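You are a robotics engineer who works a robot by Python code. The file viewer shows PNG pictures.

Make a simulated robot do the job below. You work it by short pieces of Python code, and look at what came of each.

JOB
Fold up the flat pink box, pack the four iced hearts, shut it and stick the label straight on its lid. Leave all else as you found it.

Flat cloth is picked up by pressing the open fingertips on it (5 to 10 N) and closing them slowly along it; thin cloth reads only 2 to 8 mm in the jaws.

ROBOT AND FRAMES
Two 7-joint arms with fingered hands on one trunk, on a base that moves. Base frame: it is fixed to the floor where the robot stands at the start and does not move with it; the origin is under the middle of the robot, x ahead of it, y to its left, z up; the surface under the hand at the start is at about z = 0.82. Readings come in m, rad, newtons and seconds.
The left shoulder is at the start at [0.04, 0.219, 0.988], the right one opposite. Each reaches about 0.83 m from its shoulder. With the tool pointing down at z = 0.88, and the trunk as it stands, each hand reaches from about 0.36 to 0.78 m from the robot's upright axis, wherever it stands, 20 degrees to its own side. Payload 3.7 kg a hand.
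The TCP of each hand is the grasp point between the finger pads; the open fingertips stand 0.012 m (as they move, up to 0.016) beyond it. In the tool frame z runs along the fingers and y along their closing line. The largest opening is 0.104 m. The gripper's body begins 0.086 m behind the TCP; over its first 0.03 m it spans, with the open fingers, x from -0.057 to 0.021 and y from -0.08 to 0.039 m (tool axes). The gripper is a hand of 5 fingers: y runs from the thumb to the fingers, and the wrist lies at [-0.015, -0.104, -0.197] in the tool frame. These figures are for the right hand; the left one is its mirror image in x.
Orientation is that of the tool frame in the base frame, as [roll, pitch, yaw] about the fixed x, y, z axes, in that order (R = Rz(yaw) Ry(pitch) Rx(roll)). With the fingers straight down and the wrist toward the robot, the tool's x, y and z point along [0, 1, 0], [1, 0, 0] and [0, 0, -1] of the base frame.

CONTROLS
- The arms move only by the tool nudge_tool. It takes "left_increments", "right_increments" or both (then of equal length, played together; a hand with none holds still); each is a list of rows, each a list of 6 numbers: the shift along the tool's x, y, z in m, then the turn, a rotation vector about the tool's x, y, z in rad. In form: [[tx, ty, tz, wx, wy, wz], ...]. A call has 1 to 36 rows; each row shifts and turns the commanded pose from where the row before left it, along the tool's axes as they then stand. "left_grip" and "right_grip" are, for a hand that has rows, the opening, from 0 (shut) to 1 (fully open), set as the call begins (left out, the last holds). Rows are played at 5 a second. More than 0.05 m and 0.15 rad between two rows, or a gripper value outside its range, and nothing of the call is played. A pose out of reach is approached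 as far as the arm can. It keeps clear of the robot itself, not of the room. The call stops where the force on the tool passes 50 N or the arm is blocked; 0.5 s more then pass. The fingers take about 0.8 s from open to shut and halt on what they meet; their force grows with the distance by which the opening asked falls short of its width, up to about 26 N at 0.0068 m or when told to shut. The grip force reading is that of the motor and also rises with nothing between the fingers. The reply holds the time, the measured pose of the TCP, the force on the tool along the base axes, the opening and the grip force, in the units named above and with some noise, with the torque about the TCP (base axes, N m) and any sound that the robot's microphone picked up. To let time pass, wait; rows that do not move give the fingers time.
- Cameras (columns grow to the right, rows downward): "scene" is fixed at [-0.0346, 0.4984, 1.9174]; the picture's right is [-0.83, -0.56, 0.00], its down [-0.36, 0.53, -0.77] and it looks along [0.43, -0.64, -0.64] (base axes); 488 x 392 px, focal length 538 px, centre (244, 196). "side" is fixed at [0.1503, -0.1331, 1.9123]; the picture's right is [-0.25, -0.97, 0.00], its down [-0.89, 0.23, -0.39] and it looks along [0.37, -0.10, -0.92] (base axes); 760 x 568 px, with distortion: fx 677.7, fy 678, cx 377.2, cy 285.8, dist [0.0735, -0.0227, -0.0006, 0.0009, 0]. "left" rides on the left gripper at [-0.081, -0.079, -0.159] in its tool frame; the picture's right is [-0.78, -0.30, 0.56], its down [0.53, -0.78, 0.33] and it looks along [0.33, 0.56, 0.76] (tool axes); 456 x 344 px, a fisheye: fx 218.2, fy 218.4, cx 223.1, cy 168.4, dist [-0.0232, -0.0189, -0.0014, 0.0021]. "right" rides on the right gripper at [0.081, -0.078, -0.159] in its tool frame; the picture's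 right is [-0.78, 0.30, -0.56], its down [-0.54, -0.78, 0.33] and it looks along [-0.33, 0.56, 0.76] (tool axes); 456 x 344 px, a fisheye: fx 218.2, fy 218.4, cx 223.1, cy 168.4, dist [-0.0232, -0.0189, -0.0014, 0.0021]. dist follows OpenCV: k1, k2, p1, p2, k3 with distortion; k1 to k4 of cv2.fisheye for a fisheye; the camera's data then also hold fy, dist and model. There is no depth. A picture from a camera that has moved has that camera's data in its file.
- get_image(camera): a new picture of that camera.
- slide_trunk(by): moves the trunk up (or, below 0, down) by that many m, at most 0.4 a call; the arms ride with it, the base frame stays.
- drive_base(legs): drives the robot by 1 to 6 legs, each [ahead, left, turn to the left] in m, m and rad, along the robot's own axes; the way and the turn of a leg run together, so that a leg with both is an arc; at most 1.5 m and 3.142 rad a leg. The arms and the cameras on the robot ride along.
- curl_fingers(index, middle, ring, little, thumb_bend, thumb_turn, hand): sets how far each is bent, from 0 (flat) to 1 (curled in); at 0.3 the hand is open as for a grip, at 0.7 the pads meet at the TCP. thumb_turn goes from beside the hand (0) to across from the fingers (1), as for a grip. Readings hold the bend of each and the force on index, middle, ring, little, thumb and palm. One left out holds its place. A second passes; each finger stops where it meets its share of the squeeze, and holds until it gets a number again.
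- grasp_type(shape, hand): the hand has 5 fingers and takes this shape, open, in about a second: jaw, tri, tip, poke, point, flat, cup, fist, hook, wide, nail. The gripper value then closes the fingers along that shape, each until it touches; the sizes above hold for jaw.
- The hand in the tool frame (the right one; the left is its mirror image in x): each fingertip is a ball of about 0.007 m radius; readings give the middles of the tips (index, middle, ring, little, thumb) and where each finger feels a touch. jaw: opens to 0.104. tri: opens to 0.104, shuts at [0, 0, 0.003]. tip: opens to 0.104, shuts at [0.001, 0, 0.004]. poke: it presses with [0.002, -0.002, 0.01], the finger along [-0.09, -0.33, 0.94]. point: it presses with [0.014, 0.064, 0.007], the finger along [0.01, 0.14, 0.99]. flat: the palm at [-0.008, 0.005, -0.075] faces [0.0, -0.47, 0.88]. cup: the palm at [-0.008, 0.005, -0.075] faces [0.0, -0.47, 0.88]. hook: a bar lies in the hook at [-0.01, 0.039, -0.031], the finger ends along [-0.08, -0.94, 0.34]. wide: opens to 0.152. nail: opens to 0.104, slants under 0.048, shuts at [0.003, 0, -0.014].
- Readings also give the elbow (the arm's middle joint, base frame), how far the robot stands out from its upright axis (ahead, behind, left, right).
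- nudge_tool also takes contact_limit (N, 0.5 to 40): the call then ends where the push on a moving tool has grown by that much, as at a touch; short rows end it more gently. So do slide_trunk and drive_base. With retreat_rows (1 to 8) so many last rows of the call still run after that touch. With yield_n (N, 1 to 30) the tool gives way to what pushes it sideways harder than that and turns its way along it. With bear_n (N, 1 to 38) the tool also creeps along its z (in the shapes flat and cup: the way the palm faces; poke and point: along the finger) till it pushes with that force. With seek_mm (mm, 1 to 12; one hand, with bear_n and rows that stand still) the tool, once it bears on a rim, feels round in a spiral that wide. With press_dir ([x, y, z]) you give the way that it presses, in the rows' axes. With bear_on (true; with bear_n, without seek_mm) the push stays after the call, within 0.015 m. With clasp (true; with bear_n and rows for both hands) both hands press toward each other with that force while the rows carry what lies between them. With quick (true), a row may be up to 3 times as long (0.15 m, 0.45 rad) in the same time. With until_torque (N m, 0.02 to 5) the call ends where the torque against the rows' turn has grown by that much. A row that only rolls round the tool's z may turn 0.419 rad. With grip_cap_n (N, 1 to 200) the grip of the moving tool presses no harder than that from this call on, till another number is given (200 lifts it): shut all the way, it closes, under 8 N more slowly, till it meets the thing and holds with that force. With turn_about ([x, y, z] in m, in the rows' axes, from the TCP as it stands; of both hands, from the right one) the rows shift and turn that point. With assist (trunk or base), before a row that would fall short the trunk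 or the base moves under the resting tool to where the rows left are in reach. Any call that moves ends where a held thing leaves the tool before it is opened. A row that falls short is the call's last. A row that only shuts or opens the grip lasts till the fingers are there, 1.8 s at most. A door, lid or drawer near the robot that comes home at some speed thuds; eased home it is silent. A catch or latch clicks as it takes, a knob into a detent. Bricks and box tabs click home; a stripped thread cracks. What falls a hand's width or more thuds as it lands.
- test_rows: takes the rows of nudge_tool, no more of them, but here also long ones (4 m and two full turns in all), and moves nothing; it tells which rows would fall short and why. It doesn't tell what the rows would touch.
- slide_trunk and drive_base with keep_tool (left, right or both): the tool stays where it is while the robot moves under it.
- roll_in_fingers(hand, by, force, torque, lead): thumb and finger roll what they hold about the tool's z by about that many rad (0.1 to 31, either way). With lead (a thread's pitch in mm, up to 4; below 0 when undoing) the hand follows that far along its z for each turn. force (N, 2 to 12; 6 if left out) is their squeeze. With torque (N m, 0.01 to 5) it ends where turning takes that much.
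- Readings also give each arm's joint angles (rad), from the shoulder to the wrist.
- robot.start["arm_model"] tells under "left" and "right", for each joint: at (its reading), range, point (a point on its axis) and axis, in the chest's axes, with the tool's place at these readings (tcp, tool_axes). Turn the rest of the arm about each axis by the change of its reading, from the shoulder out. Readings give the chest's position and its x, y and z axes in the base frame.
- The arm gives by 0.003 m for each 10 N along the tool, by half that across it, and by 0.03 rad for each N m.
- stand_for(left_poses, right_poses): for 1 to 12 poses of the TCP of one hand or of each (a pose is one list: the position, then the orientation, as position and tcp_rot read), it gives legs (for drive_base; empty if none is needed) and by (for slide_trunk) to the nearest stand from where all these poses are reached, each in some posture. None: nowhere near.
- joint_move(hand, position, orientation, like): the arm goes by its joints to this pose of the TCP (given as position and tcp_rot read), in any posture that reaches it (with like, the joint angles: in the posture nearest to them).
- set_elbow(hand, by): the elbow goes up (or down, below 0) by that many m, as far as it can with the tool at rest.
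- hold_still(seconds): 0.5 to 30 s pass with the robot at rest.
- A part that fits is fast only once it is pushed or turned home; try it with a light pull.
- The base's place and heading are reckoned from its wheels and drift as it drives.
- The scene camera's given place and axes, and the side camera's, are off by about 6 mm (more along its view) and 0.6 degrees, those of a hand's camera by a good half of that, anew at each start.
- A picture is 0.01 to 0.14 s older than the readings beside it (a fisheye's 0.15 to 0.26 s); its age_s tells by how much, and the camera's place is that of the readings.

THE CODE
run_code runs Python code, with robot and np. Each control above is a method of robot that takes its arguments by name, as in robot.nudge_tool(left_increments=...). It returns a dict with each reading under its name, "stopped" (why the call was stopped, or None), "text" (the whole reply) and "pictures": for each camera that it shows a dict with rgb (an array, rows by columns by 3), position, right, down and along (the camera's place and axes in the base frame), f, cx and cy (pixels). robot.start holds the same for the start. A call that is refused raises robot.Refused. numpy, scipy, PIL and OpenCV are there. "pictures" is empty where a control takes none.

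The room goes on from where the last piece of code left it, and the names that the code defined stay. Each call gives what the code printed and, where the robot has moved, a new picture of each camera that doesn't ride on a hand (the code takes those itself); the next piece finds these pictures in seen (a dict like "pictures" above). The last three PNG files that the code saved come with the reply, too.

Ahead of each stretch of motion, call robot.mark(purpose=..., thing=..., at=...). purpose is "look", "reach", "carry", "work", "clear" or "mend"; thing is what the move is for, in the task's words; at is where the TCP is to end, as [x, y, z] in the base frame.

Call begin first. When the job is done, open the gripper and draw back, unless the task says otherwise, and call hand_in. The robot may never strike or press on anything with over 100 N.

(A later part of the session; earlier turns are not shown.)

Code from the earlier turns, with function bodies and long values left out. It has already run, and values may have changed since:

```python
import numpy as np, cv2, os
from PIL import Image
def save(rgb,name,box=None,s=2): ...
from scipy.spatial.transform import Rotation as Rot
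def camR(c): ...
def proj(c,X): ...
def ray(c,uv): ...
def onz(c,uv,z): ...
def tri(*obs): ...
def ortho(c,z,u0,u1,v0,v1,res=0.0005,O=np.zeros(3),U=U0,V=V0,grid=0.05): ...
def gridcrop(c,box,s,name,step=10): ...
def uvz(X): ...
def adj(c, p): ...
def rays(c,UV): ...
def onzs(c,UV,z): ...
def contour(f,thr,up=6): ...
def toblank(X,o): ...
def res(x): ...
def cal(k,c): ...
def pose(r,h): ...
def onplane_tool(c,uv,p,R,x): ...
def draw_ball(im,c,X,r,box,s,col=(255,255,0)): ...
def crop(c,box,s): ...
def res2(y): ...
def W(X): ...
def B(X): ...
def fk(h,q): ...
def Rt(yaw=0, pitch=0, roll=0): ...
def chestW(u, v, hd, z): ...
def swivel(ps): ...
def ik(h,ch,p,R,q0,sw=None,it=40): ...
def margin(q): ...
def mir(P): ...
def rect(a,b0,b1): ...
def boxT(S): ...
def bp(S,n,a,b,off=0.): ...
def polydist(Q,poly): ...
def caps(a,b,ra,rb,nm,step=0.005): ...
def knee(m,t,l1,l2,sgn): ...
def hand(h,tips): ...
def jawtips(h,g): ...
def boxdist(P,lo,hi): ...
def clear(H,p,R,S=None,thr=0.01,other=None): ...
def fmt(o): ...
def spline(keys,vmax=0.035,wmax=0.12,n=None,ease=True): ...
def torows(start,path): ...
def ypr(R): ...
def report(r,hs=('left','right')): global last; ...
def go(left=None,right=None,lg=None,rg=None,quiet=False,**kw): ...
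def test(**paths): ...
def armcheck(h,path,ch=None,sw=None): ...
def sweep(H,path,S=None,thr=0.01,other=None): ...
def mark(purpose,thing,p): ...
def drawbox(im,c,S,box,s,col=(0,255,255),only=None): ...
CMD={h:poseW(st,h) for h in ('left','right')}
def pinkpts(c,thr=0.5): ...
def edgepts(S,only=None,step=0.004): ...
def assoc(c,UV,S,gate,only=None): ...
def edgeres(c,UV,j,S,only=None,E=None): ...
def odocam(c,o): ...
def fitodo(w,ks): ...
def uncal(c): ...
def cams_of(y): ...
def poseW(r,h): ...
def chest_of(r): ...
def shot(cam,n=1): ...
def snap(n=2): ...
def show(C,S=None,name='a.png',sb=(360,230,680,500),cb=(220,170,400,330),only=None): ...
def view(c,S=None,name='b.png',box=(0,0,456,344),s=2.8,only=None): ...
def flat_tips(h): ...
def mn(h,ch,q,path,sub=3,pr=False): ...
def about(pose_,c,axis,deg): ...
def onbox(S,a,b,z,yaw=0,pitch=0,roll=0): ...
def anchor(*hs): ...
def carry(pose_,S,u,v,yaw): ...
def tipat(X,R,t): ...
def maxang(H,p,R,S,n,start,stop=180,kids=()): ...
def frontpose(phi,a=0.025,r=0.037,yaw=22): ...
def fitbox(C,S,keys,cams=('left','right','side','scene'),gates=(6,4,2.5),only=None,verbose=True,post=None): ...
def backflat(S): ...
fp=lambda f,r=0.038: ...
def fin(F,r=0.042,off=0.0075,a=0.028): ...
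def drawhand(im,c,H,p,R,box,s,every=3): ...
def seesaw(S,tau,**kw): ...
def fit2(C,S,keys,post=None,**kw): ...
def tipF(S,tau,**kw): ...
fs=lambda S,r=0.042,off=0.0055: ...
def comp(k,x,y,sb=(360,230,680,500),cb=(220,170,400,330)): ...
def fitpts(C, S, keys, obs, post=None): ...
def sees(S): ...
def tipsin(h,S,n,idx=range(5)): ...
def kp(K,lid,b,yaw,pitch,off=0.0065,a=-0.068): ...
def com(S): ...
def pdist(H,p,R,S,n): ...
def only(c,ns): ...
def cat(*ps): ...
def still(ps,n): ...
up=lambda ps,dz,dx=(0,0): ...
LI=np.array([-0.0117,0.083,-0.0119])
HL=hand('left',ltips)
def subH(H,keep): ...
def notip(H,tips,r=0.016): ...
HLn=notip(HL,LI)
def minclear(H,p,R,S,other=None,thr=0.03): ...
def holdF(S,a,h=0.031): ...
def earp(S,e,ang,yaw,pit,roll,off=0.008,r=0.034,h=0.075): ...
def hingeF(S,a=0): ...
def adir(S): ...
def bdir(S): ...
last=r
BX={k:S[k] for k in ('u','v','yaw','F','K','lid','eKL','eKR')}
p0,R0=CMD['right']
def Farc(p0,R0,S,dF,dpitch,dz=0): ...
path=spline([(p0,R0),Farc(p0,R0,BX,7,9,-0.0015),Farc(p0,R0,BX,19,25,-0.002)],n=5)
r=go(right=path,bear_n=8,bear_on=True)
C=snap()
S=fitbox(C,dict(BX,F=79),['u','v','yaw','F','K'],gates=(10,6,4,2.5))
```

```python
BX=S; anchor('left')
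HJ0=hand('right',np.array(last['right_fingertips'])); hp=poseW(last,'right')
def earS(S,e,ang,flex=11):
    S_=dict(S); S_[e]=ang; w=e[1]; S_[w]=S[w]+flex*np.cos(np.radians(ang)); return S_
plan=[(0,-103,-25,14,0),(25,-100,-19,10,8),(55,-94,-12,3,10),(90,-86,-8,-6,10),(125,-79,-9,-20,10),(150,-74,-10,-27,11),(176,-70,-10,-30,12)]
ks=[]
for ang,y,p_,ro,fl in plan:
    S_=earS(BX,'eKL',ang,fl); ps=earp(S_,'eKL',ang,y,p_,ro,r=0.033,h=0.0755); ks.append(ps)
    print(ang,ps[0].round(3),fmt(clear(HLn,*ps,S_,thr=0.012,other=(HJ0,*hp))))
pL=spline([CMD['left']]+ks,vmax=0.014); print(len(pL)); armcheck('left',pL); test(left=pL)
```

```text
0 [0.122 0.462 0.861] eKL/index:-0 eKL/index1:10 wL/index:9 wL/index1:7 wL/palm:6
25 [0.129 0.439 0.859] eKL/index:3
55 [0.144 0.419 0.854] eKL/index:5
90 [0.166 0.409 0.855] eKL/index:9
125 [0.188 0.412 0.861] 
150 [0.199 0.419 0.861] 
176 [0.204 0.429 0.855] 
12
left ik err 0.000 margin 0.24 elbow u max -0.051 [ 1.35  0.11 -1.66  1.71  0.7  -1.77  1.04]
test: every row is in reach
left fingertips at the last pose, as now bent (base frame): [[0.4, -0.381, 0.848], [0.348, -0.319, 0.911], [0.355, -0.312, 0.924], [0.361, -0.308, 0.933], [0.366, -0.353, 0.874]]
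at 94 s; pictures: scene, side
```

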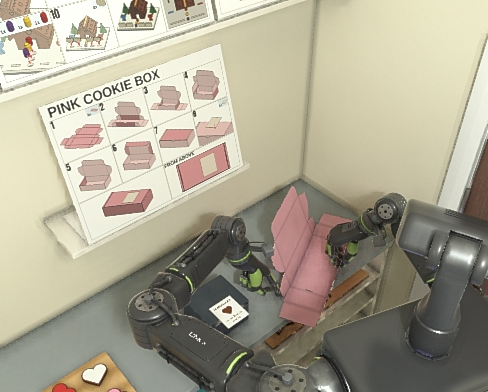

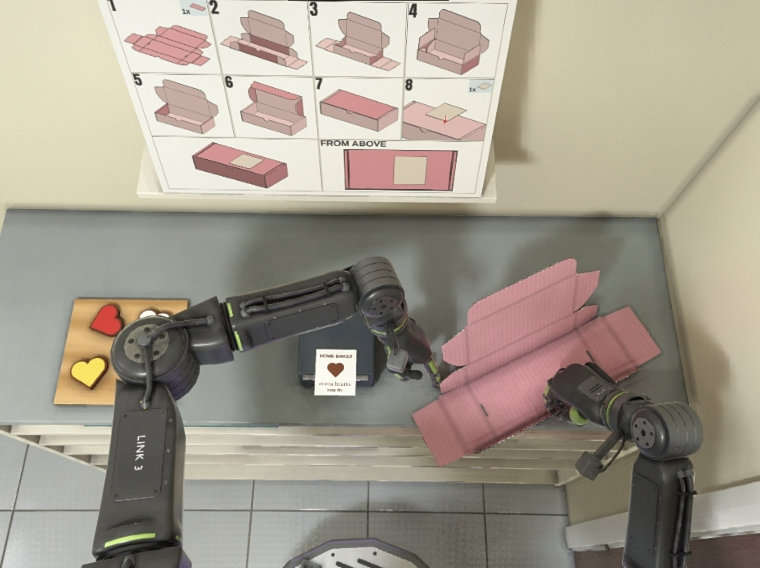

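```python
mark('work','back left ear of the pink box',pL[-1][0]); r=go(left=pL)
C=snap(); S=fitbox(C,dict(BX,K=60,eKL=165),['u','v','yaw','F','K','eKL','lid'],gates=(12,8,4,2.5)); show(C,S); tipsin('left',S,'eKL',[0])
```

```text
t=96.8 stopped=None
  left p [0.2049 0.4267 0.8548] ypr [-42.5  -9.5 -29.8] dcmd [ 0.6 -2.4  0.3] F [0.2 0.1 0.3] w 0.0365 ff [0.3, 0.0, 0.1, 0.1, 0.0, 0.1] elb [-0.052  0.408  1.091] m0.28 sw90
  right p [0.3772 0.4178 0.8501] ypr [34.4 -1.2 -3. ] dcmd [0.7 0.  2.9] F [-0.3  0.5  7.8] w 0.0004 ff [16.0, 4.8, 4.8, 0.0, 23.6, 0.0] elb [0.436 0.099 0.909] m0.38 sw26
  > left_touch: [[-0.0084, 0.0905, -0.0096], -, -, -, -] | right_touch: [[0.0069, 0.0005, 0.004], [-0.0103, -0.0012, 0.0041], [-0.0261, -0.004, 0.0009], -, [0.0006, -0.0033, 0.0007]] | left joints allow a turn about the tool's z of: [2.443, -1.222]
{'u': 0.3564, 'v': 0.4695, 'yaw': 27.2, 'F': 76.6, 'K': 58.6, 'lid': -2.1, 'eKL': 142.5, 'eKR': -5.4} med 0.36 {'left': (496, 800), 'right': (455, 533), 'side': (462, 3087), 'scene': (241, 1400)}
left 0 [0.2678 0.4827 0.8466] in eKL [-0.1361  0.0741  0.0085]
at 97 s; pictures: scene, side, a.png
```

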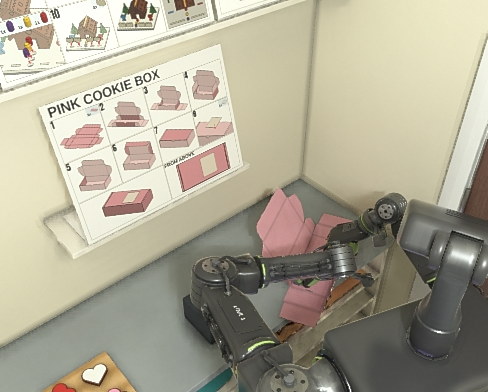

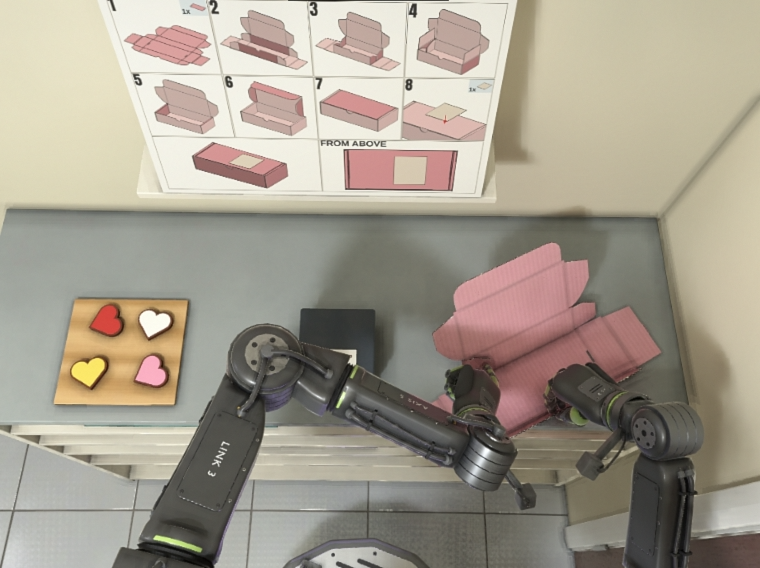

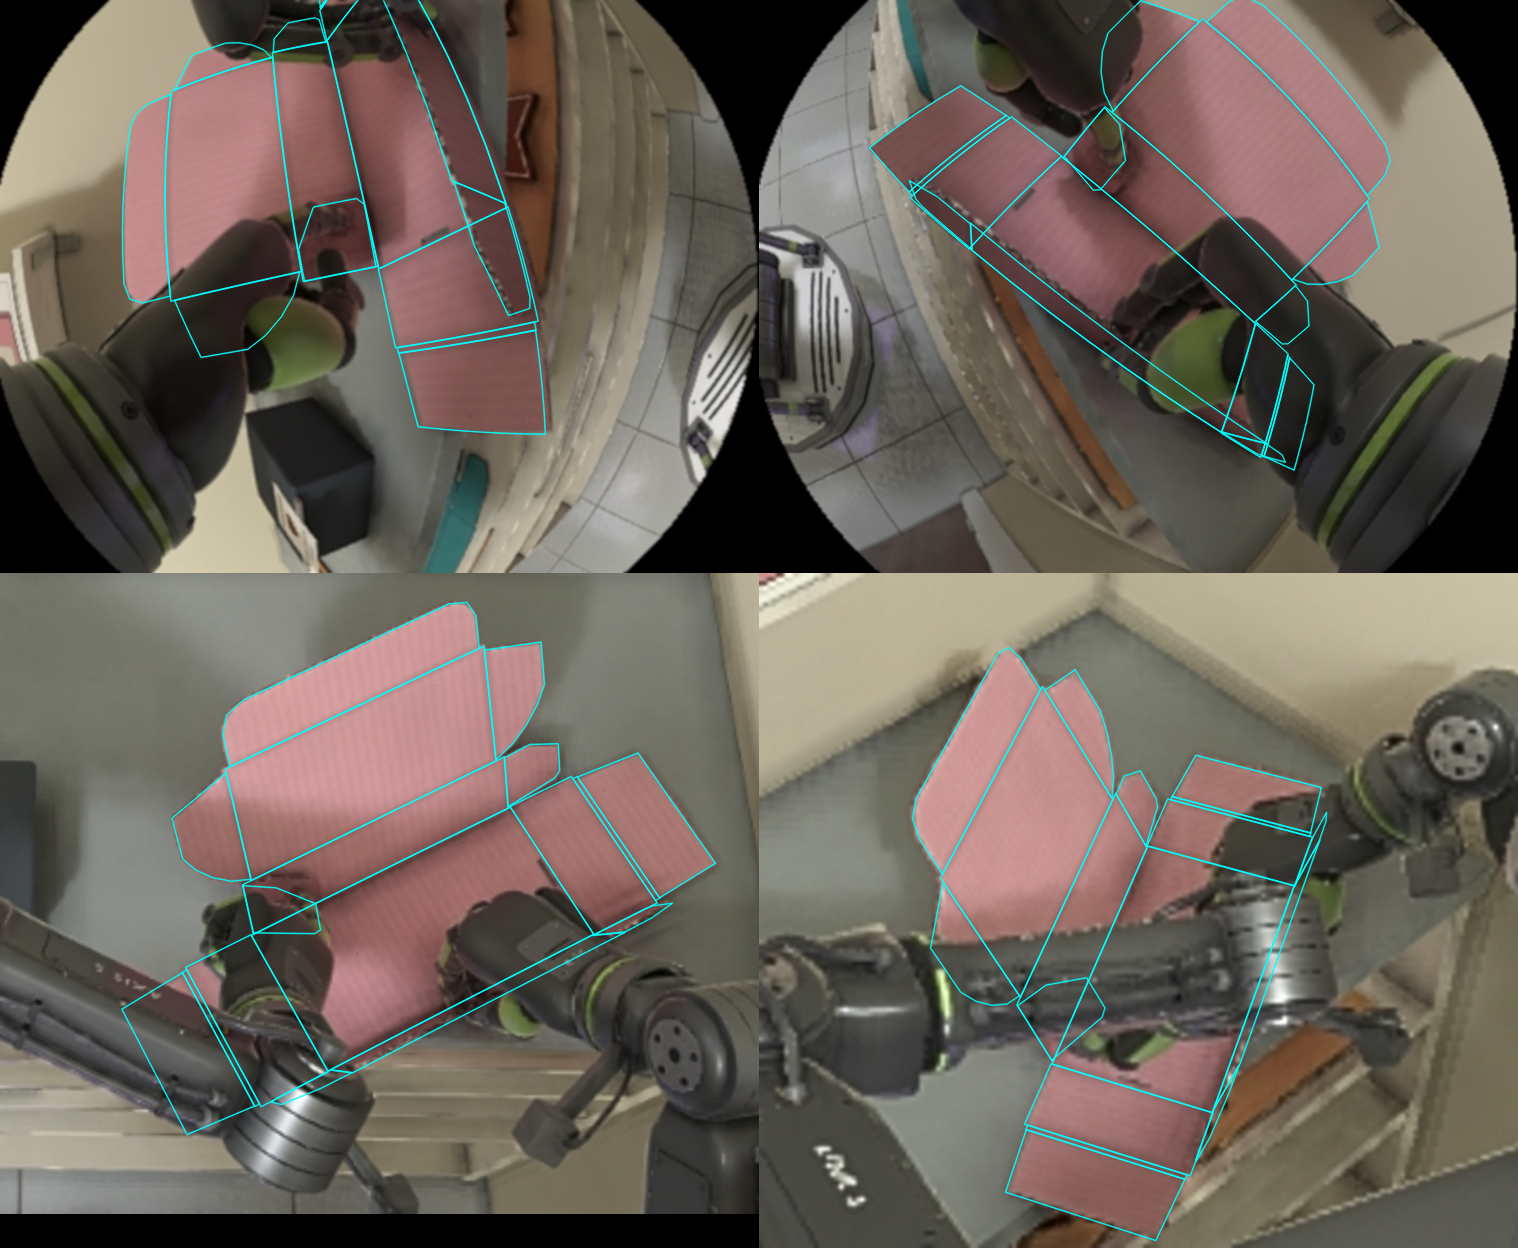

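```python
S1=dict(S,eKL=172)
view(C['left'],S1,'a.png',(130,80,290,200),7)
Image.fromarray(C['left']['rgb'][80:200,130:290]).resize((1120,840),Image.BICUBIC).save('b.png')
Image.fromarray(C['right']['rgb'][30:150,130:290]).resize((1120,840),Image.BICUBIC).save('c.png')
tipsin('left',S1,'eKL',[0]); tipsin('left',S1,'K',[0])
```

```text
left 0 [0.2678 0.4827 0.8466] in eKL [-0.1361  0.0741 -0.0085]
left 0 [0.2678 0.4827 0.8466] in K [-0.0728  0.0741  0.013 ]
at 97 s; pictures: a.png, b.png, c.png
```

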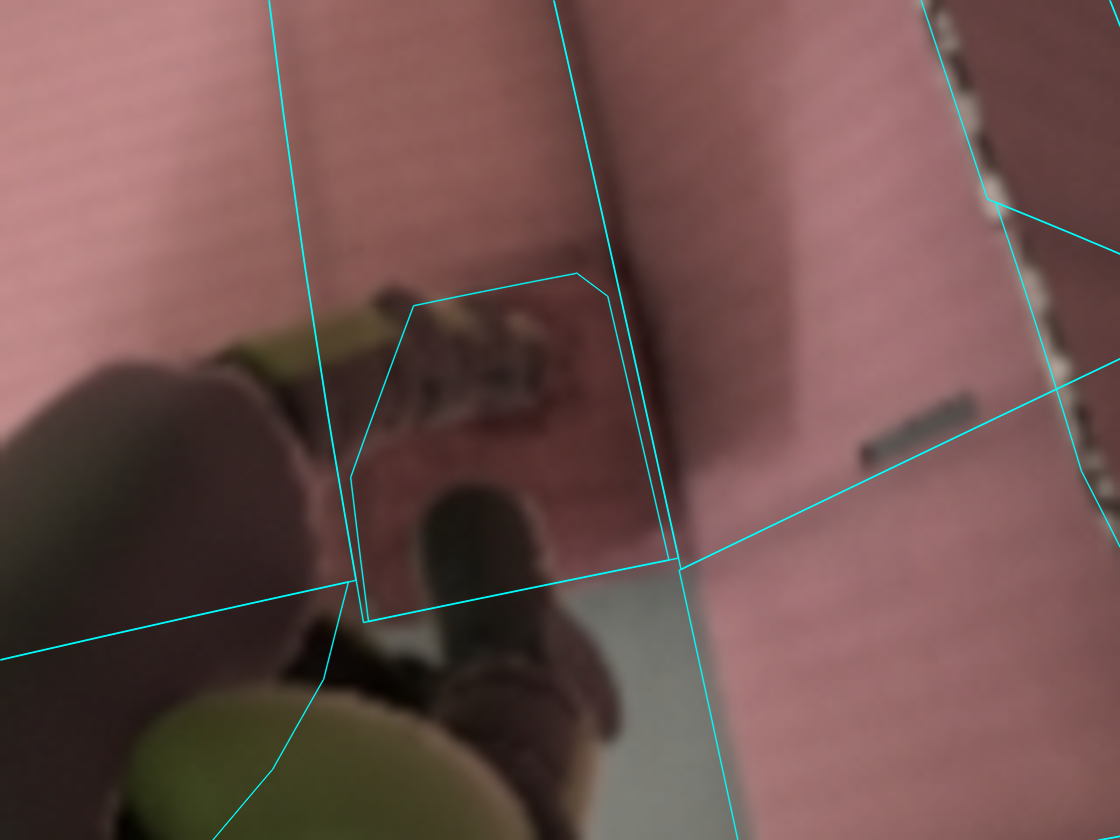

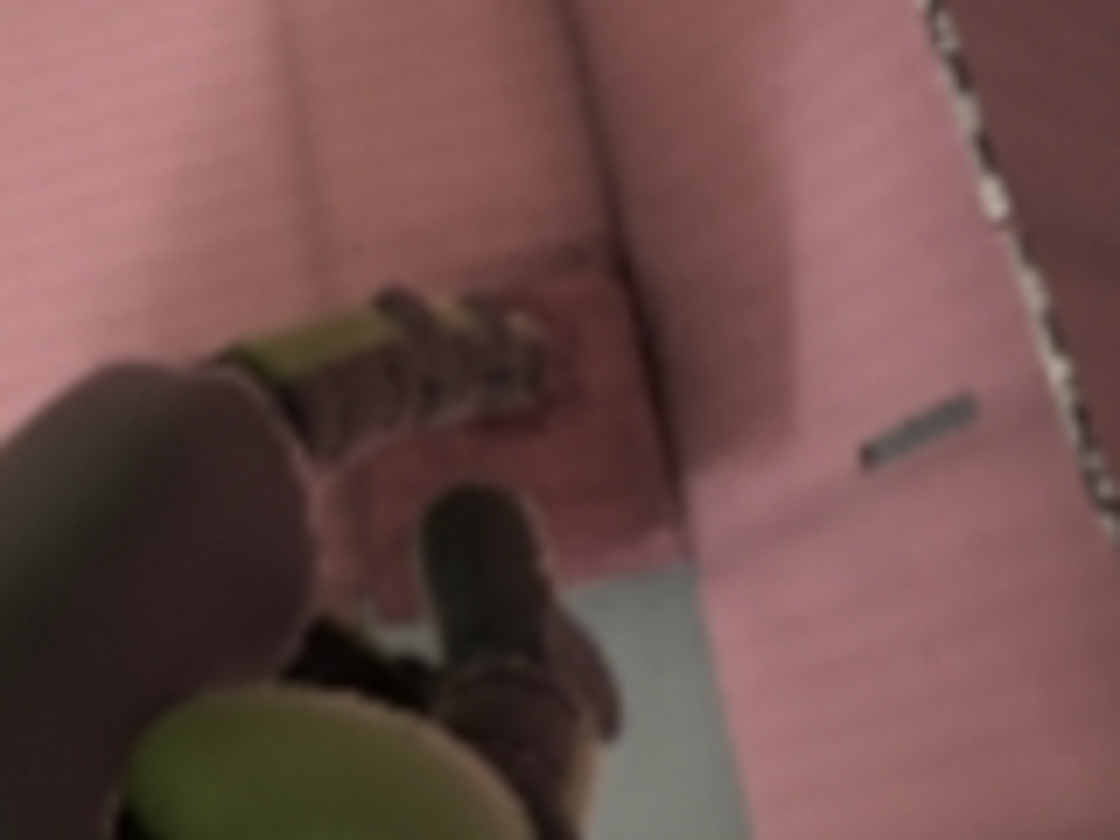

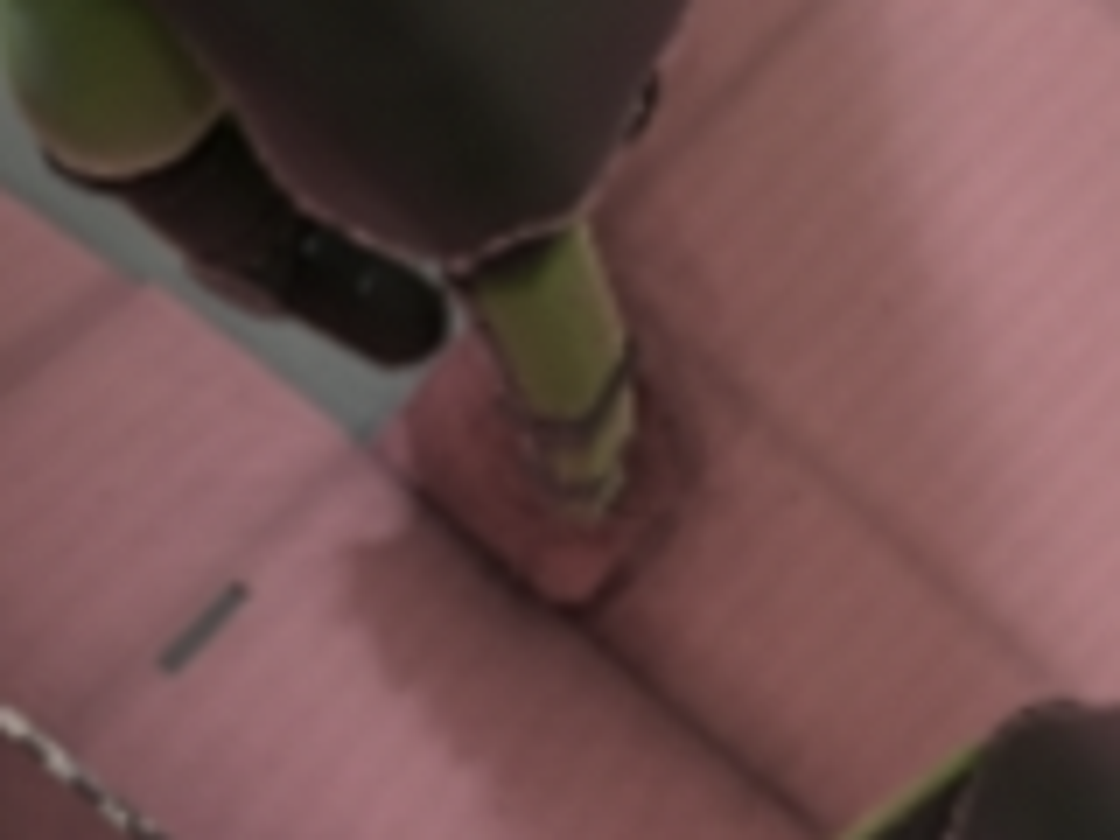

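```python
BX=dict(BX,u=0.3565,v=0.469,F=80,K=69,eKL=90,eFL=0)
back=[]
for ang,y,p_,ro,fl in [(140,-76,-9,-25,7),(105,-82,-8,-14,2),(70,-85,-7,-10,0)]:
    S_=earS(BX,'eKL',ang,fl); back.append(earp(S_,'eKL',ang,y,p_,ro,r=0.033,h=0.0755,off=0.009))
via1=tipat(bp(BX,'base',-0.166,-0.035,0.028),Rt(BX['yaw']-83,-7,-15),LI)
via2=tipat(bp(BX,'base',-0.166,-0.072,0.026),Rt(BX['yaw']-81,-7,-20),LI)
via3=tipat(bp(BX,'base',-0.146,-0.077,0.025),Rt(BX['yaw']-80,-7,-20),LI)
plan=[(5,-80,-7,-20),(45,-87,-6,-8),(90,-93,-4,0),(130,-99,-3,5),(155,-104,-3,7),(176,-108,-4,8)]
ks=[]
for ang,y,p_,ro in plan:
    S_=dict(BX,eFL=ang); ps=earp(S_,'eFL',ang,y,p_,ro,r=0.033,h=0.0755); ks.append(ps)
    print(ang,ps[0].round(3),fmt(clear(HLn,*ps,S_,thr=0.012,other=(HJ0,*hp))),'|',fmt(only(clear(HLn,*ps,dict(S_,eKL=70),thr=0.012),['eKL'])))
p1=spline([CMD['left']]+[b+(0.018,) for b in back]+[via1+(0.03,),via2+(0.02,),via3+(0.016,)]+[k+(0.014,) for k in ks],vmax=0.014); print(len(p1))
sweep(HL,p1[4:12],dict(BX,eKL=100),thr=0.012,other=(HJ0,*hp)); armcheck('left',p1)
Rb,tb=boxT(BX)['base']
print(np.array([Rb.T@(q[0]+q[1]@LI-tb) for q in p1]).round(3))
```

```text
5 [0.188 0.311 0.846] eFL/index:6 | 
45 [0.178 0.343 0.846] eFL/index:7 | 
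90 [0.187 0.374 0.844] eFL/index:10 | 
130 [0.207 0.39  0.841] eFL/index:12 | 
155 [0.22  0.394 0.839] eFL/index:11 | eKL/little1:11 eKL/middle1:12 eKL/ring:11 eKL/ring1:6
176 [0.23  0.393 0.838] F/index:11 eFL/index:9 eKL/little1:10 eKL/ring1:9 | eKL/little:-1 eKL/little1:-1 eKL/middle:12 eKL/middle1:12 eKL/ring:1 eKL/ring1:-2
22
clear(8 rows): eFL/index:8@7
left ik err 0.000 margin 0.24 elbow u max -0.045 [ 1.38  0.45 -1.68  1.72  1.36 -0.82  0.28]
[[-0.077  0.046  0.03 ]
 [-0.087  0.035  0.034]
 [-0.096  0.029  0.035]
 [-0.108  0.029  0.035]
 [-0.123  0.034  0.032]
 [-0.134  0.02   0.031]
 [-0.152 -0.01   0.029]
 [-0.167 -0.036  0.028]
 [-0.171 -0.057  0.027]
 [-0.166 -0.072  0.026]
 [-0.15  -0.077  0.025]
 [-0.143 -0.072  0.024]
 [-0.136 -0.059  0.023]
 [-0.135 -0.049  0.024]
 [-0.134 -0.041  0.026]
 [-0.128 -0.033  0.028]
 [-0.119 -0.026  0.029]
 [-0.11  -0.023  0.029]
 [-0.097 -0.023  0.03 ]
 [-0.085 -0.028  0.028]
 [-0.075 -0.038  0.027]
 [-0.071 -0.046  0.025]]
at 97 s; pictures: none, as the robot has not moved
```

```python
plan=[(5,-80,-7,-20),(45,-87,-7,-8),(90,-93,-7,0),(130,-99,-8,5),(155,-103,-10,9),(177,-106,-12,12)]
ks=[]
for ang,y,p_,ro in plan:
    S_=dict(BX,eFL=ang); ps=earp(S_,'eFL',ang,y,p_,ro,r=0.033,h=0.0755); ks.append(ps)
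    print(ang,ps[0].round(3),fmt(clear(HLn,*ps,S_,thr=0.012,other=(HJ0,*hp))),'|',fmt(only(clear(HLn,*ps,dict(S_,eKL=70),thr=0.012),['eKL'])))
p1=spline([CMD['left']]+[b+(0.018,) for b in back]+[via1+(0.03,),via2+(0.02,),via3+(0.016,)]+[k+(0.014,) for k in ks],vmax=0.014)
mark('work','front left ear of the pink box',p1[-1][0]); r=go(left=p1)
C=snap(); S=fitbox(C,dict(BX,eFL=170,eKL=85),['u','v','yaw','F','K','eKL','lid'],gates=(12,8,4,2.5)); show(C,S); tipsin('left',S,'F',[0])
Image.fromarray(C['left']['rgb'][40:220,110:350]).resize((1200,900),Image.BICUBIC).save('b.png')
Image.fromarray(C['right']['rgb'][20:200,60:300]).resize((1200,900),Image.BICUBIC).save('c.png')
```

```text
5 [0.188 0.311 0.846] eFL/index:6 | 
45 [0.178 0.342 0.847] eFL/index:7 | 
90 [0.186 0.374 0.848] eFL/index:9 | 
130 [0.206 0.39  0.848] eFL/index:10 | 
155 [0.22  0.394 0.849] eFL/index:10 | eKL/little:12 eKL/little1:11 eKL/ring:9 eKL/ring1:7
177 [0.23  0.392 0.849] F/index:11 eFL/index:9 eKL/little:11 eKL/little1:9 eKL/ring1:8 | eKL/little:0 eKL/little1:0 eKL/ring:0 eKL/ring1:-0
t=101.6 stopped=None
  left p [0.2305 0.3911 0.8499] ypr [-78.5 -11.7  12.3] dcmd [ 0.7 -0.5  1. ] F [-3.4  1.7  0.7] w 0.0355 ff [4.1, 0.1, 0.1, 0.0, 0.1, 0.1] elb [-0.137  0.416  1.072] m0.79 sw83
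  right p [0.377  0.418  0.8497] ypr [34.4 -1.5 -3. ] dcmd [0.5 0.2 2.5] F [ 0.5 -3.5  7.7] w 0.0004 ff [17.3, 3.9, 2.5, 0.0, 24.8, 0.1] elb [0.438 0.099 0.904] m0.37 sw26
  > left_touch: [[-0.0144, 0.0886, -0.007], -, -, -, -] | right_touch: [[0.0081, -0.0003, 0.0033], [-0.0106, -0.0021, 0.0039], [-0.0267, -0.0048, 0.0], -, [0.0003, -0.0036, 0.001]] | left joints allow a turn about the tool's z of: [1.745, -2.618]
{'u': 0.3563, 'v': 0.4677, 'yaw': 27.4, 'F': 80.3, 'K': 91.6, 'lid': -38.5, 'eKL': -401.1, 'eKR': -5.4, 'eFL': 170.0} med 0.49 {'left': (377, 587), 'right': (414, 600), 'side': (270, 3240), 'scene': (146, 1406)}
left 0 [0.3128 0.3966 0.8455] in F [-0.0714 -0.0747  0.0125]
at 102 s; pictures: scene, side, a.png, b.png, c.png
```

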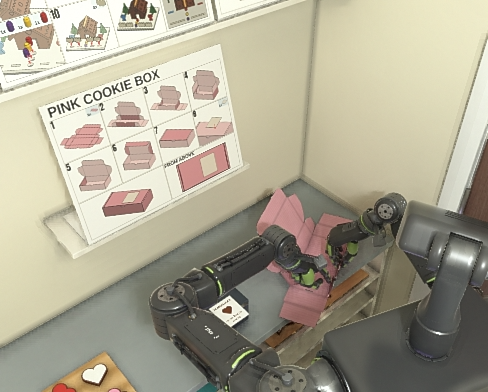

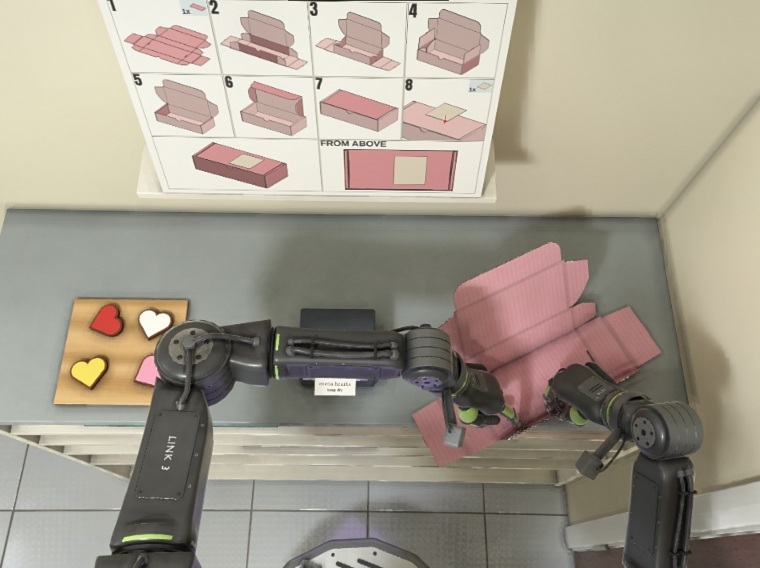

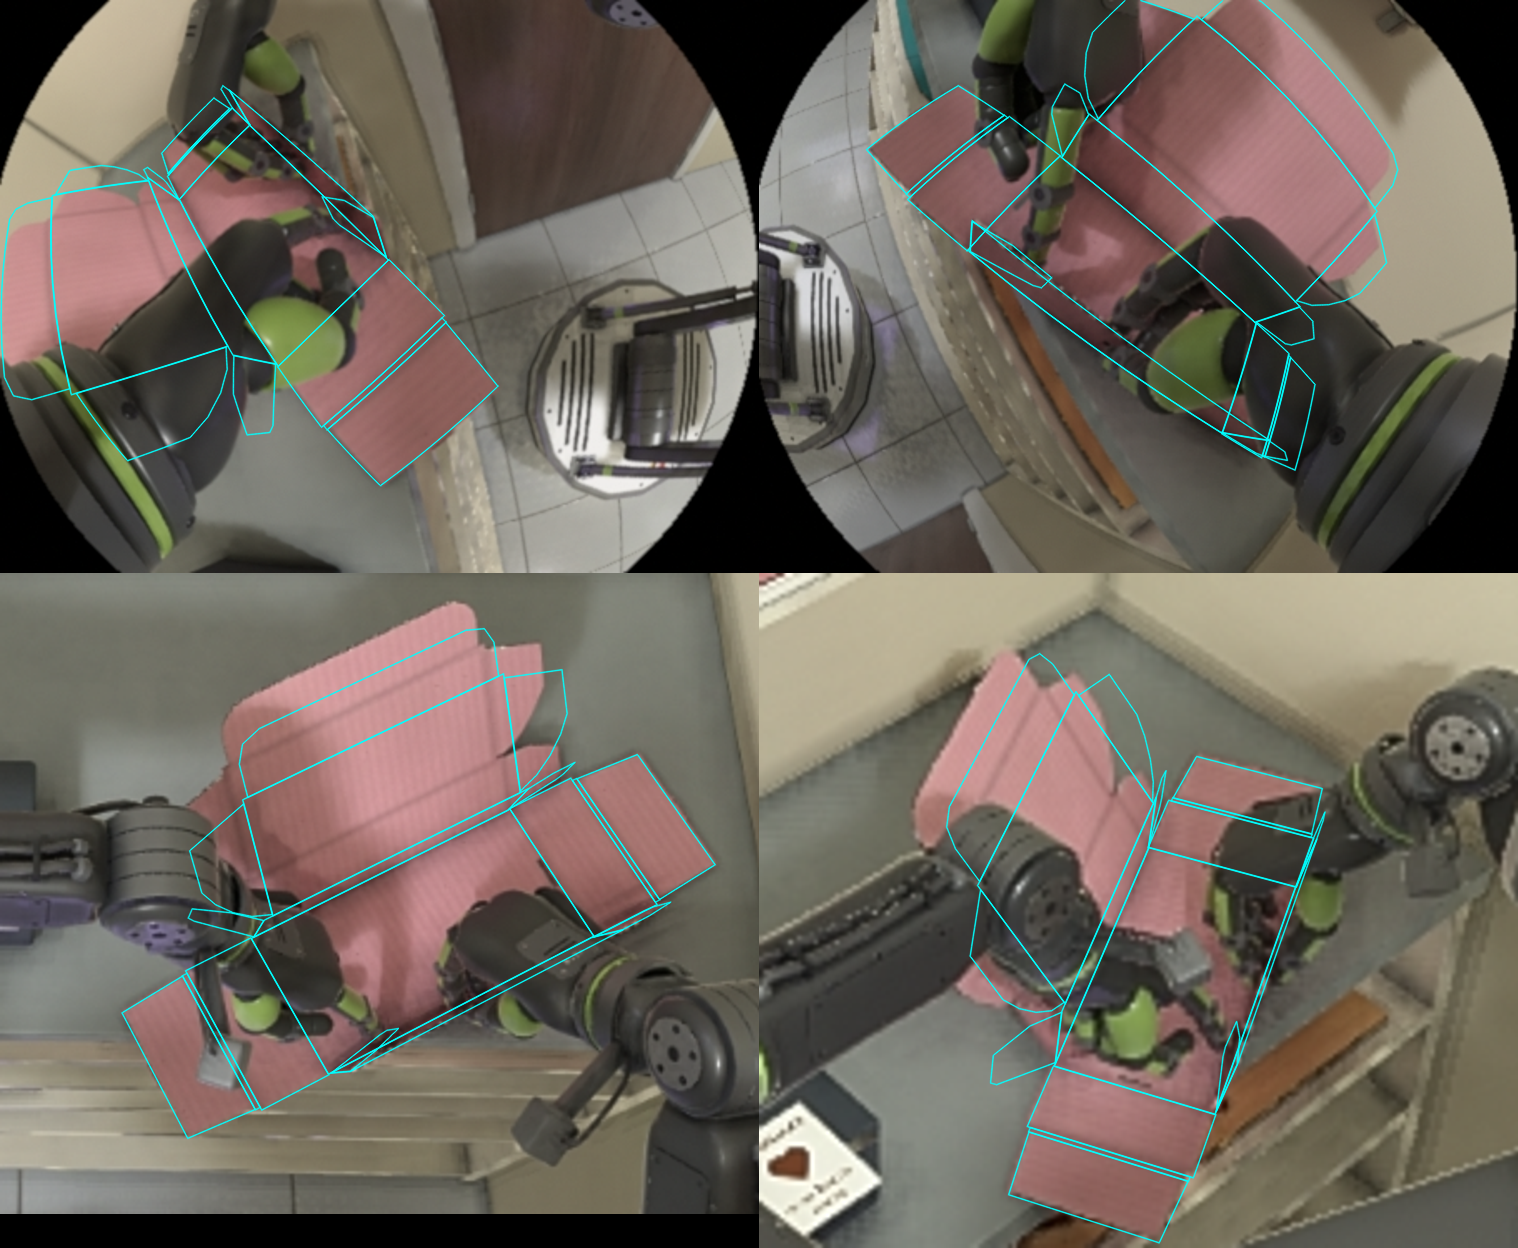

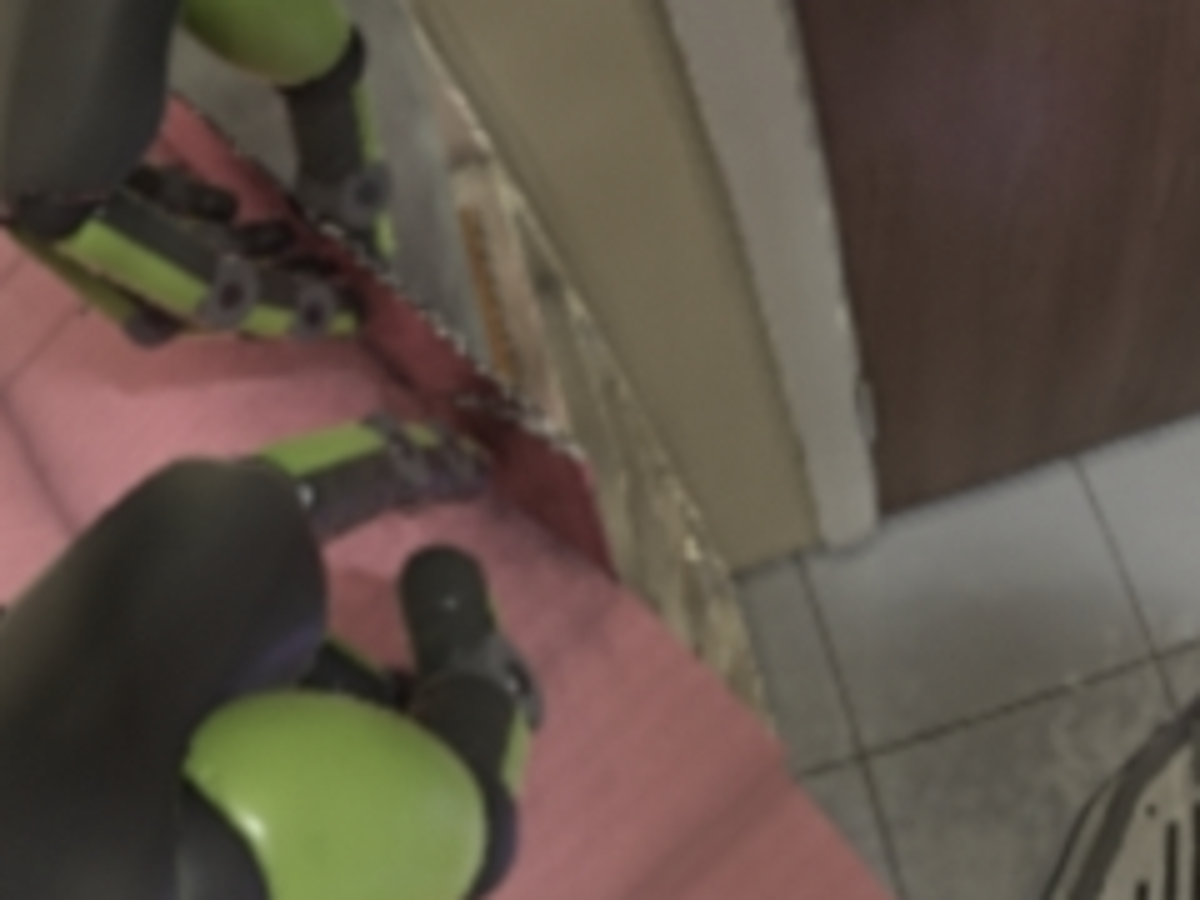

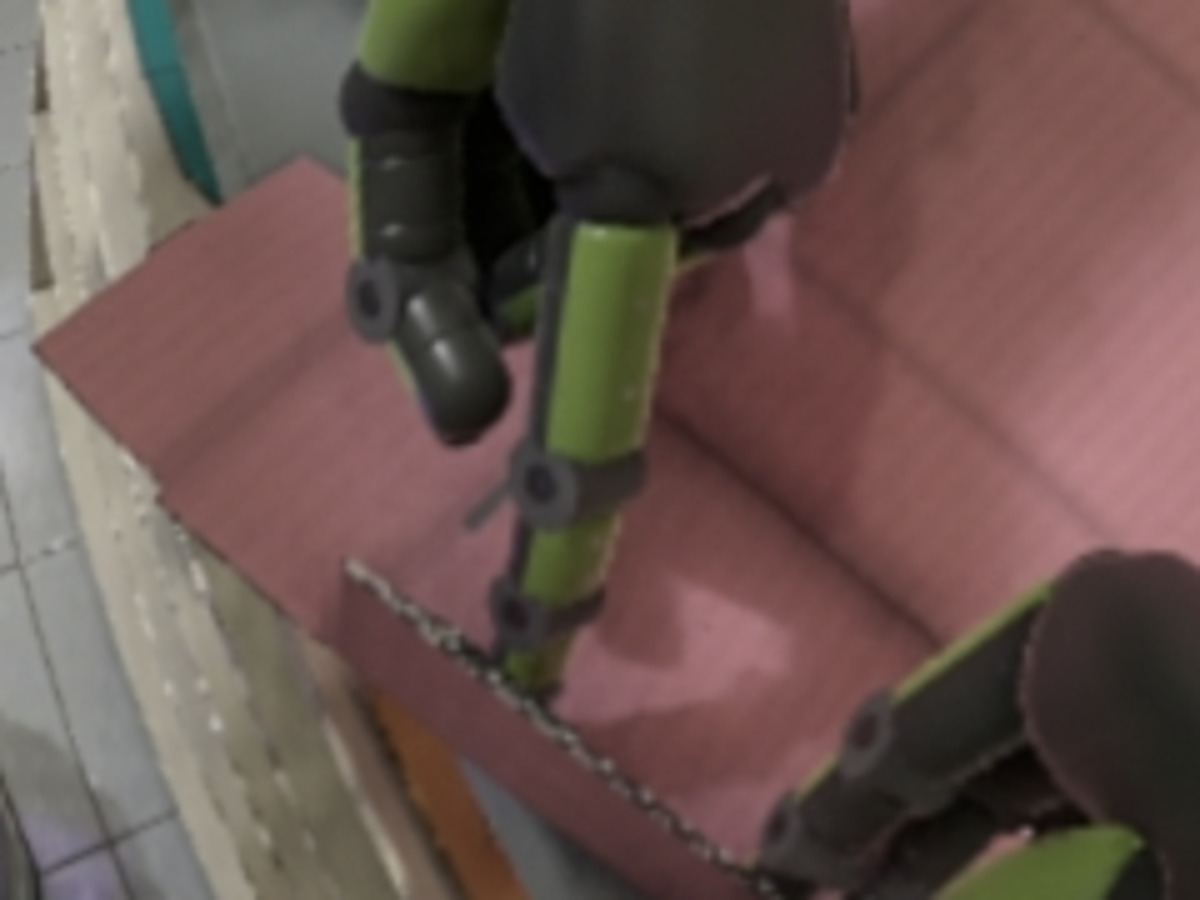

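```python
S=fitbox(C,dict(BX,K=58,lid=-2,eFL=170,eKL=120),['u','v','yaw','F','K','lid'],gates=(8,4,2.5)); BX=dict(S,eKL=88,eFL=88)
def JT(h,g): return jawtips(h,g)
def side(S,sgn,x,z,b,pit,g,h,dyaw=0,roll=0,ti=1):
    """pose with fingertip ti at x inward from the side hinge, height z, box b; sgn -1 left, +1 right"""
    X=bp(S,'base',sgn*(0.1055-x),b,z)
    return tipat(X,Rt(S['yaw']+sgn*90+dyaw,pit,roll),JT(h,g)[ti])
def strip_xy(th,s=0.09,n=0.009): t=np.radians(th); return (-s*np.cos(t)-n*np.sin(t), s*np.sin(t)-n*np.cos(t))
def inner_xy(ph,d=0.036,n=0.008): t=np.radians(ph); return (0.002+0.002*ph/180+d*np.sin(t)-n*np.cos(t),0.0535-0.002*ph/180+d*np.cos(t)+n*np.sin(t))
H1=hand('left',JT('left',1)); H32=hand('left',JT('left',0.32))
def minangle(H,ps,S,key='oL',parts=('oL','sL','iL'),a0=-5,a1=130):
    for th in np.arange(a1,a0,-1.0):
        c=only(clear(H,*ps,dict(S,**{key:th}),thr=0.0005),parts)
        if c: return th+1,list(c)
    return a0,None
pre=side(BX,-1,-0.135,-0.018,-0.024,40,1,'left')
print('pre',pre[0],fmt(clear(H1,*pre,BX,thr=0.02)),'|',fmt(clear(HL,*pre,BX,thr=0.02)))
for (x,z),b,pit in [((-0.108,-0.026),-0.024,40),((-0.096,-0.02),-0.024,40),((-0.094,0.0),-0.024,40),(strip_xy(20),-0.02,38),(strip_xy(35),-0.012,35),(strip_xy(50),-0.005,32),(strip_xy(70),0.002,30)]:
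    ps=side(BX,-1,x,z,b,pit,1,'left'); th,w=minangle(H1,ps,BX)
    print(round(x,3),round(z,3),ps[0].round(3),th,w,fmt(clear(H1,*ps,dict(BX,oL=th),thr=0.012,other=(HJ0,*hp))))
```

```text
{'u': 0.357, 'v': 0.4682, 'yaw': 27.4, 'F': 80.2, 'K': 57.9, 'lid': -2.2, 'eKL': 120.0, 'eKR': -5.4, 'eFL': 170.0} med 0.37 {'left': (421, 587), 'right': (492, 600), 'side': (506, 3240), 'scene': (239, 1406)}
pre [0.1172 0.3045 0.7677]  | iL/index:17
-0.108 -0.026 [0.141 0.317 0.76 ] -5 None iL/index:8 iL/middle:3 iL/ring:5
-0.096 -0.02 [0.152 0.322 0.766] 9.0 [('iL', 'middle')] iL/middle:1 iL/middle1:2 iL/ring:6 iL/ring1:9
-0.094 0.0 [0.154 0.323 0.786] 18.0 [('iL', 'middle')] iL/index:11 iL/little:11 iL/middle:1 iL/middle1:5 iL/ring:6 iL/ring1:11
-0.088 0.022 [0.156 0.329 0.81 ] 30.0 [('iL', 'middle')] iL/index:11 iL/little:11 iL/middle:2 iL/middle1:7 iL/ring:5
-0.079 0.044 [0.159 0.34  0.834] 41.0 [('iL', 'middle')] iL/index:8 iL/little:9 iL/middle:1 iL/middle1:11 iL/ring:4
-0.065 0.063 [0.167 0.352 0.856] 54.0 [('iL', 'middle')] iL/index:8 iL/little:10 iL/middle:2 iL/ring:4
-0.039 0.081 [0.186 0.369 0.876] 71.0 [('iL', 'middle')] iL/index:4 iL/little:11 iL/middle:2 iL/ring:3
at 102 s; pictures: none, as the robot has not moved
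```

```python
def rollS(S,ph,side_='L',o=90): return dict(S,**{'o'+side_:o,'s'+side_:ph/2,'i'+side_:ph/2})
SR=dict(BX,F=90,K=65,eKL=90,eFL=90)
for ph,pit,g in ((0,28,0.32),(30,26,0.32),(60,23,0.32),(90,19,0.32),(115,12,0.32),(135,7,0.32),(155,3,0.18),(180,0,0.03)):
    x,z=inner_xy(ph); ps=side(BX,-1,x,z,0.003,pit,g,'left'); H=hand('left',JT('left',g))
    Rb,tb=boxT(BX)['base']; th_=Rb.T@(ps[0]+ps[1]@JT('left',g)[4]-tb)
    print(ph,ps[0].round(3),'thumb x,z',round(th_[0]+0.1055,3),round(th_[2],3),fmt(clear(H,*ps,rollS(SR,ph),thr=0.012,other=(HJ0,*hp))))
back=[]
for ang,y,p_,ro in [(140,-101,-9,7),(100,-95,-6,2),(68,-91,-2,0)]:
    back.append(earp(dict(BX,eFL=ang),'eFL',ang,y,p_,ro,r=0.033,h=0.0755,off=0.009))
v1=tipat(bp(BX,'base',-0.17,-0.035,0.03),Rt(BX['yaw']-90,14,0),LI)
v2=tipat(bp(BX,'base',-0.218,-0.04,0.026),Rt(BX['yaw']-90,30,0),LI)
pL=spline([CMD['left']]+[b+(0.018,) for b in back]+[v1+(0.03,),v2+(0.04,),pre+(0.04,)]); print(len(pL))
sweep(HL,pL[4:],BX,thr=0.012,other=(HJ0,*hp)); armcheck('left',pL); test(left=pL)
```

```text
0 [0.241 0.399 0.902] thumb x,z -0.049 0.068 iL/index:-4 iL/little:6 iL/middle:-7 iL/ring:-4
30 [0.258 0.408 0.902] thumb x,z -0.03 0.069 iL/index:-1 iL/middle:-2 iL/ring:1
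60 [0.273 0.416 0.893] thumb x,z -0.015 0.06 iL/index:-1 iL/middle:-2 iL/ring:2 iL/thumb:10 oL/thumb:9 sL/thumb:9
90 [0.281 0.42  0.877] thumb x,z -0.007 0.046 eFL/thumb:5 iL/index:-1 iL/middle:-1 iL/ring:3 iL/thumb:4 oL/thumb:-1 other/index:9 other/index1:9 other/middle:9 other/middle1:9 sL/thumb:1
115 [0.281 0.42  0.864] thumb x,z -0.008 0.036 eFL/thumb:2 iL/index:-1 iL/middle:-1 iL/ring:3 iL/thumb:11 oL/thumb:0 other/index:4 other/index1:4 other/middle:5 other/middle1:5 sL/thumb:7
135 [0.276 0.417 0.854] thumb x,z -0.013 0.028 eFL/thumb:7 iL/index:-0 iL/middle:-0 iL/ring:3 oL/thumb:5 other/index:6 other/index1:6 other/middle:6 other/middle1:6
155 [0.276 0.417 0.846] thumb x,z -0.007 0.022 eFL/thumb:1 iL/index:0 iL/little:9 iL/middle:0 iL/ring:3 oL/thumb:-0 other/index:9 other/index1:9 other/middle:9 other/middle1:9 sL/thumb:11
180 [0.27  0.414 0.84 ] thumb x,z -0.006 0.017 base/index:8 base/middle:8 base/ring:12 base/thumb:10 counter/index:10 counter/middle:10 counter/thumb:11 eFL/index:2 eFL/middle:5 eFL/thumb:0 eKL/little:5 eKL/middle:8 eKL/ring:3 iL/index:1 iL/little:3 iL/middle:1 iL/ring:2 iL/thumb:2 oL/index:4 oL/little:7 oL/middle:4 oL/ring:5 oL/thumb:-2 sL/thumb:11
12
clear(8 rows): 
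left ik err 0.000 margin 0.14 elbow u max -0.146 [ 0.52  0.94 -1.68  2.17 -1.15 -0.71  1.81]
test: every row is in reach
left fingertips at the last pose, as now bent (base frame): [[0.267, -0.246, 0.829], [0.264, -0.147, 0.808], [0.277, -0.138, 0.811], [0.288, -0.133, 0.814], [0.255, -0.199, 0.819]]
at 102 s; pictures: scene, side
```

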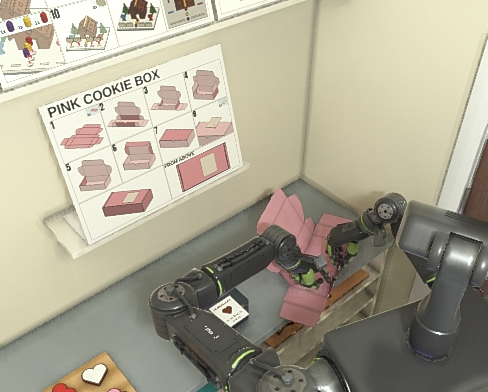

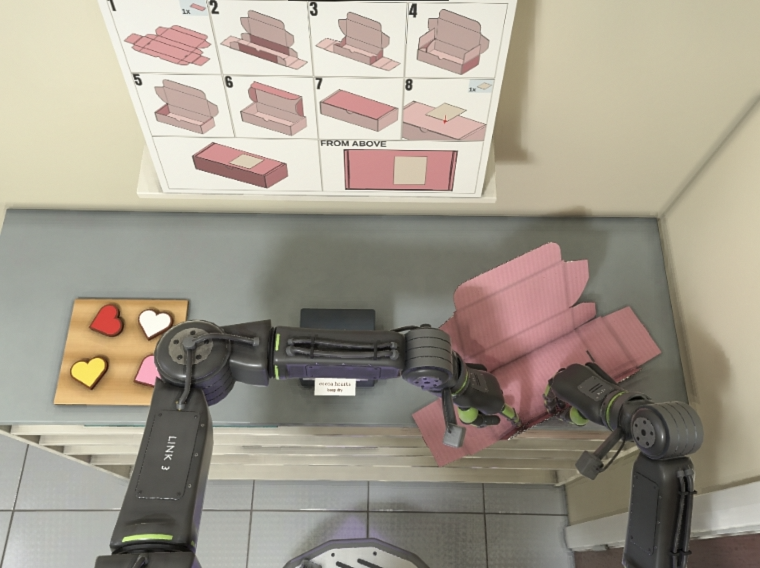

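```python
v1=tipat(bp(BX,'base',-0.165,-0.033,0.032),Rt(BX['yaw']-90,10,0),LI)
pL=spline([CMD['left']]+[b+(0.018,) for b in back]+[v1+(0.03,)]); print(len(pL))
mark('clear','front left ear of the pink box',pL[-1][0]); r=go(left=pL)
C=snap(); S=fitbox(C,dict(BX,eKL=80,eFL=80),['u','v','yaw','F','K','lid'],gates=(12,8,4,2.5)); show(C,S)
Image.fromarray(C['left']['rgb'][20:200,110:350]).resize((1200,900),Image.BICUBIC).save('b.png')
Image.fromarray(C['right']['rgb'][20:200,60:300]).resize((1200,900),Image.BICUBIC).save('c.png')
```

```text
7
t=103.5 stopped=None
  left p [0.1487 0.3343 0.8283] ypr [-62.5  10.    0.1] dcmd [-0.9 -2.4  1.9] F [-1.  -0.3  0.8] w 0.0362 ff [0.0, 0.1, 0.0, 0.0, 0.0, 0.1] elb [-0.257  0.375  1.028] m0.17 sw82
  right p [0.3772 0.4173 0.8497] ypr [34.3 -1.4 -3. ] dcmd [ 0.7 -0.5  2.5] F [-0.7 -1.6  8. ] w 0.0004 ff [17.1, 4.8, 2.6, 0.0, 23.8, 0.1] elb [0.437 0.097 0.908] m0.38 sw26
  > right_touch: [[0.0083, -0.0002, 0.005], [-0.0097, -0.0013, 0.0045], [-0.026, -0.0042, 0.0005], -, [0.001, -0.0033, 0.0014]] | left joints allow a turn about the tool's z of: [0.873, -1.047]
{'u': 0.3569, 'v': 0.4684, 'yaw': 27.3, 'F': 80.6, 'K': 57.4, 'lid': -1.6, 'eKL': 80.0, 'eKR': -5.4, 'eFL': 80.0} med 0.29 {'left': (262, 291), 'right': (598, 774), 'side': (606, 3208), 'scene': (254, 1397)}
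at 104 s; pictures: scene, side, a.png, b.png, c.png
```

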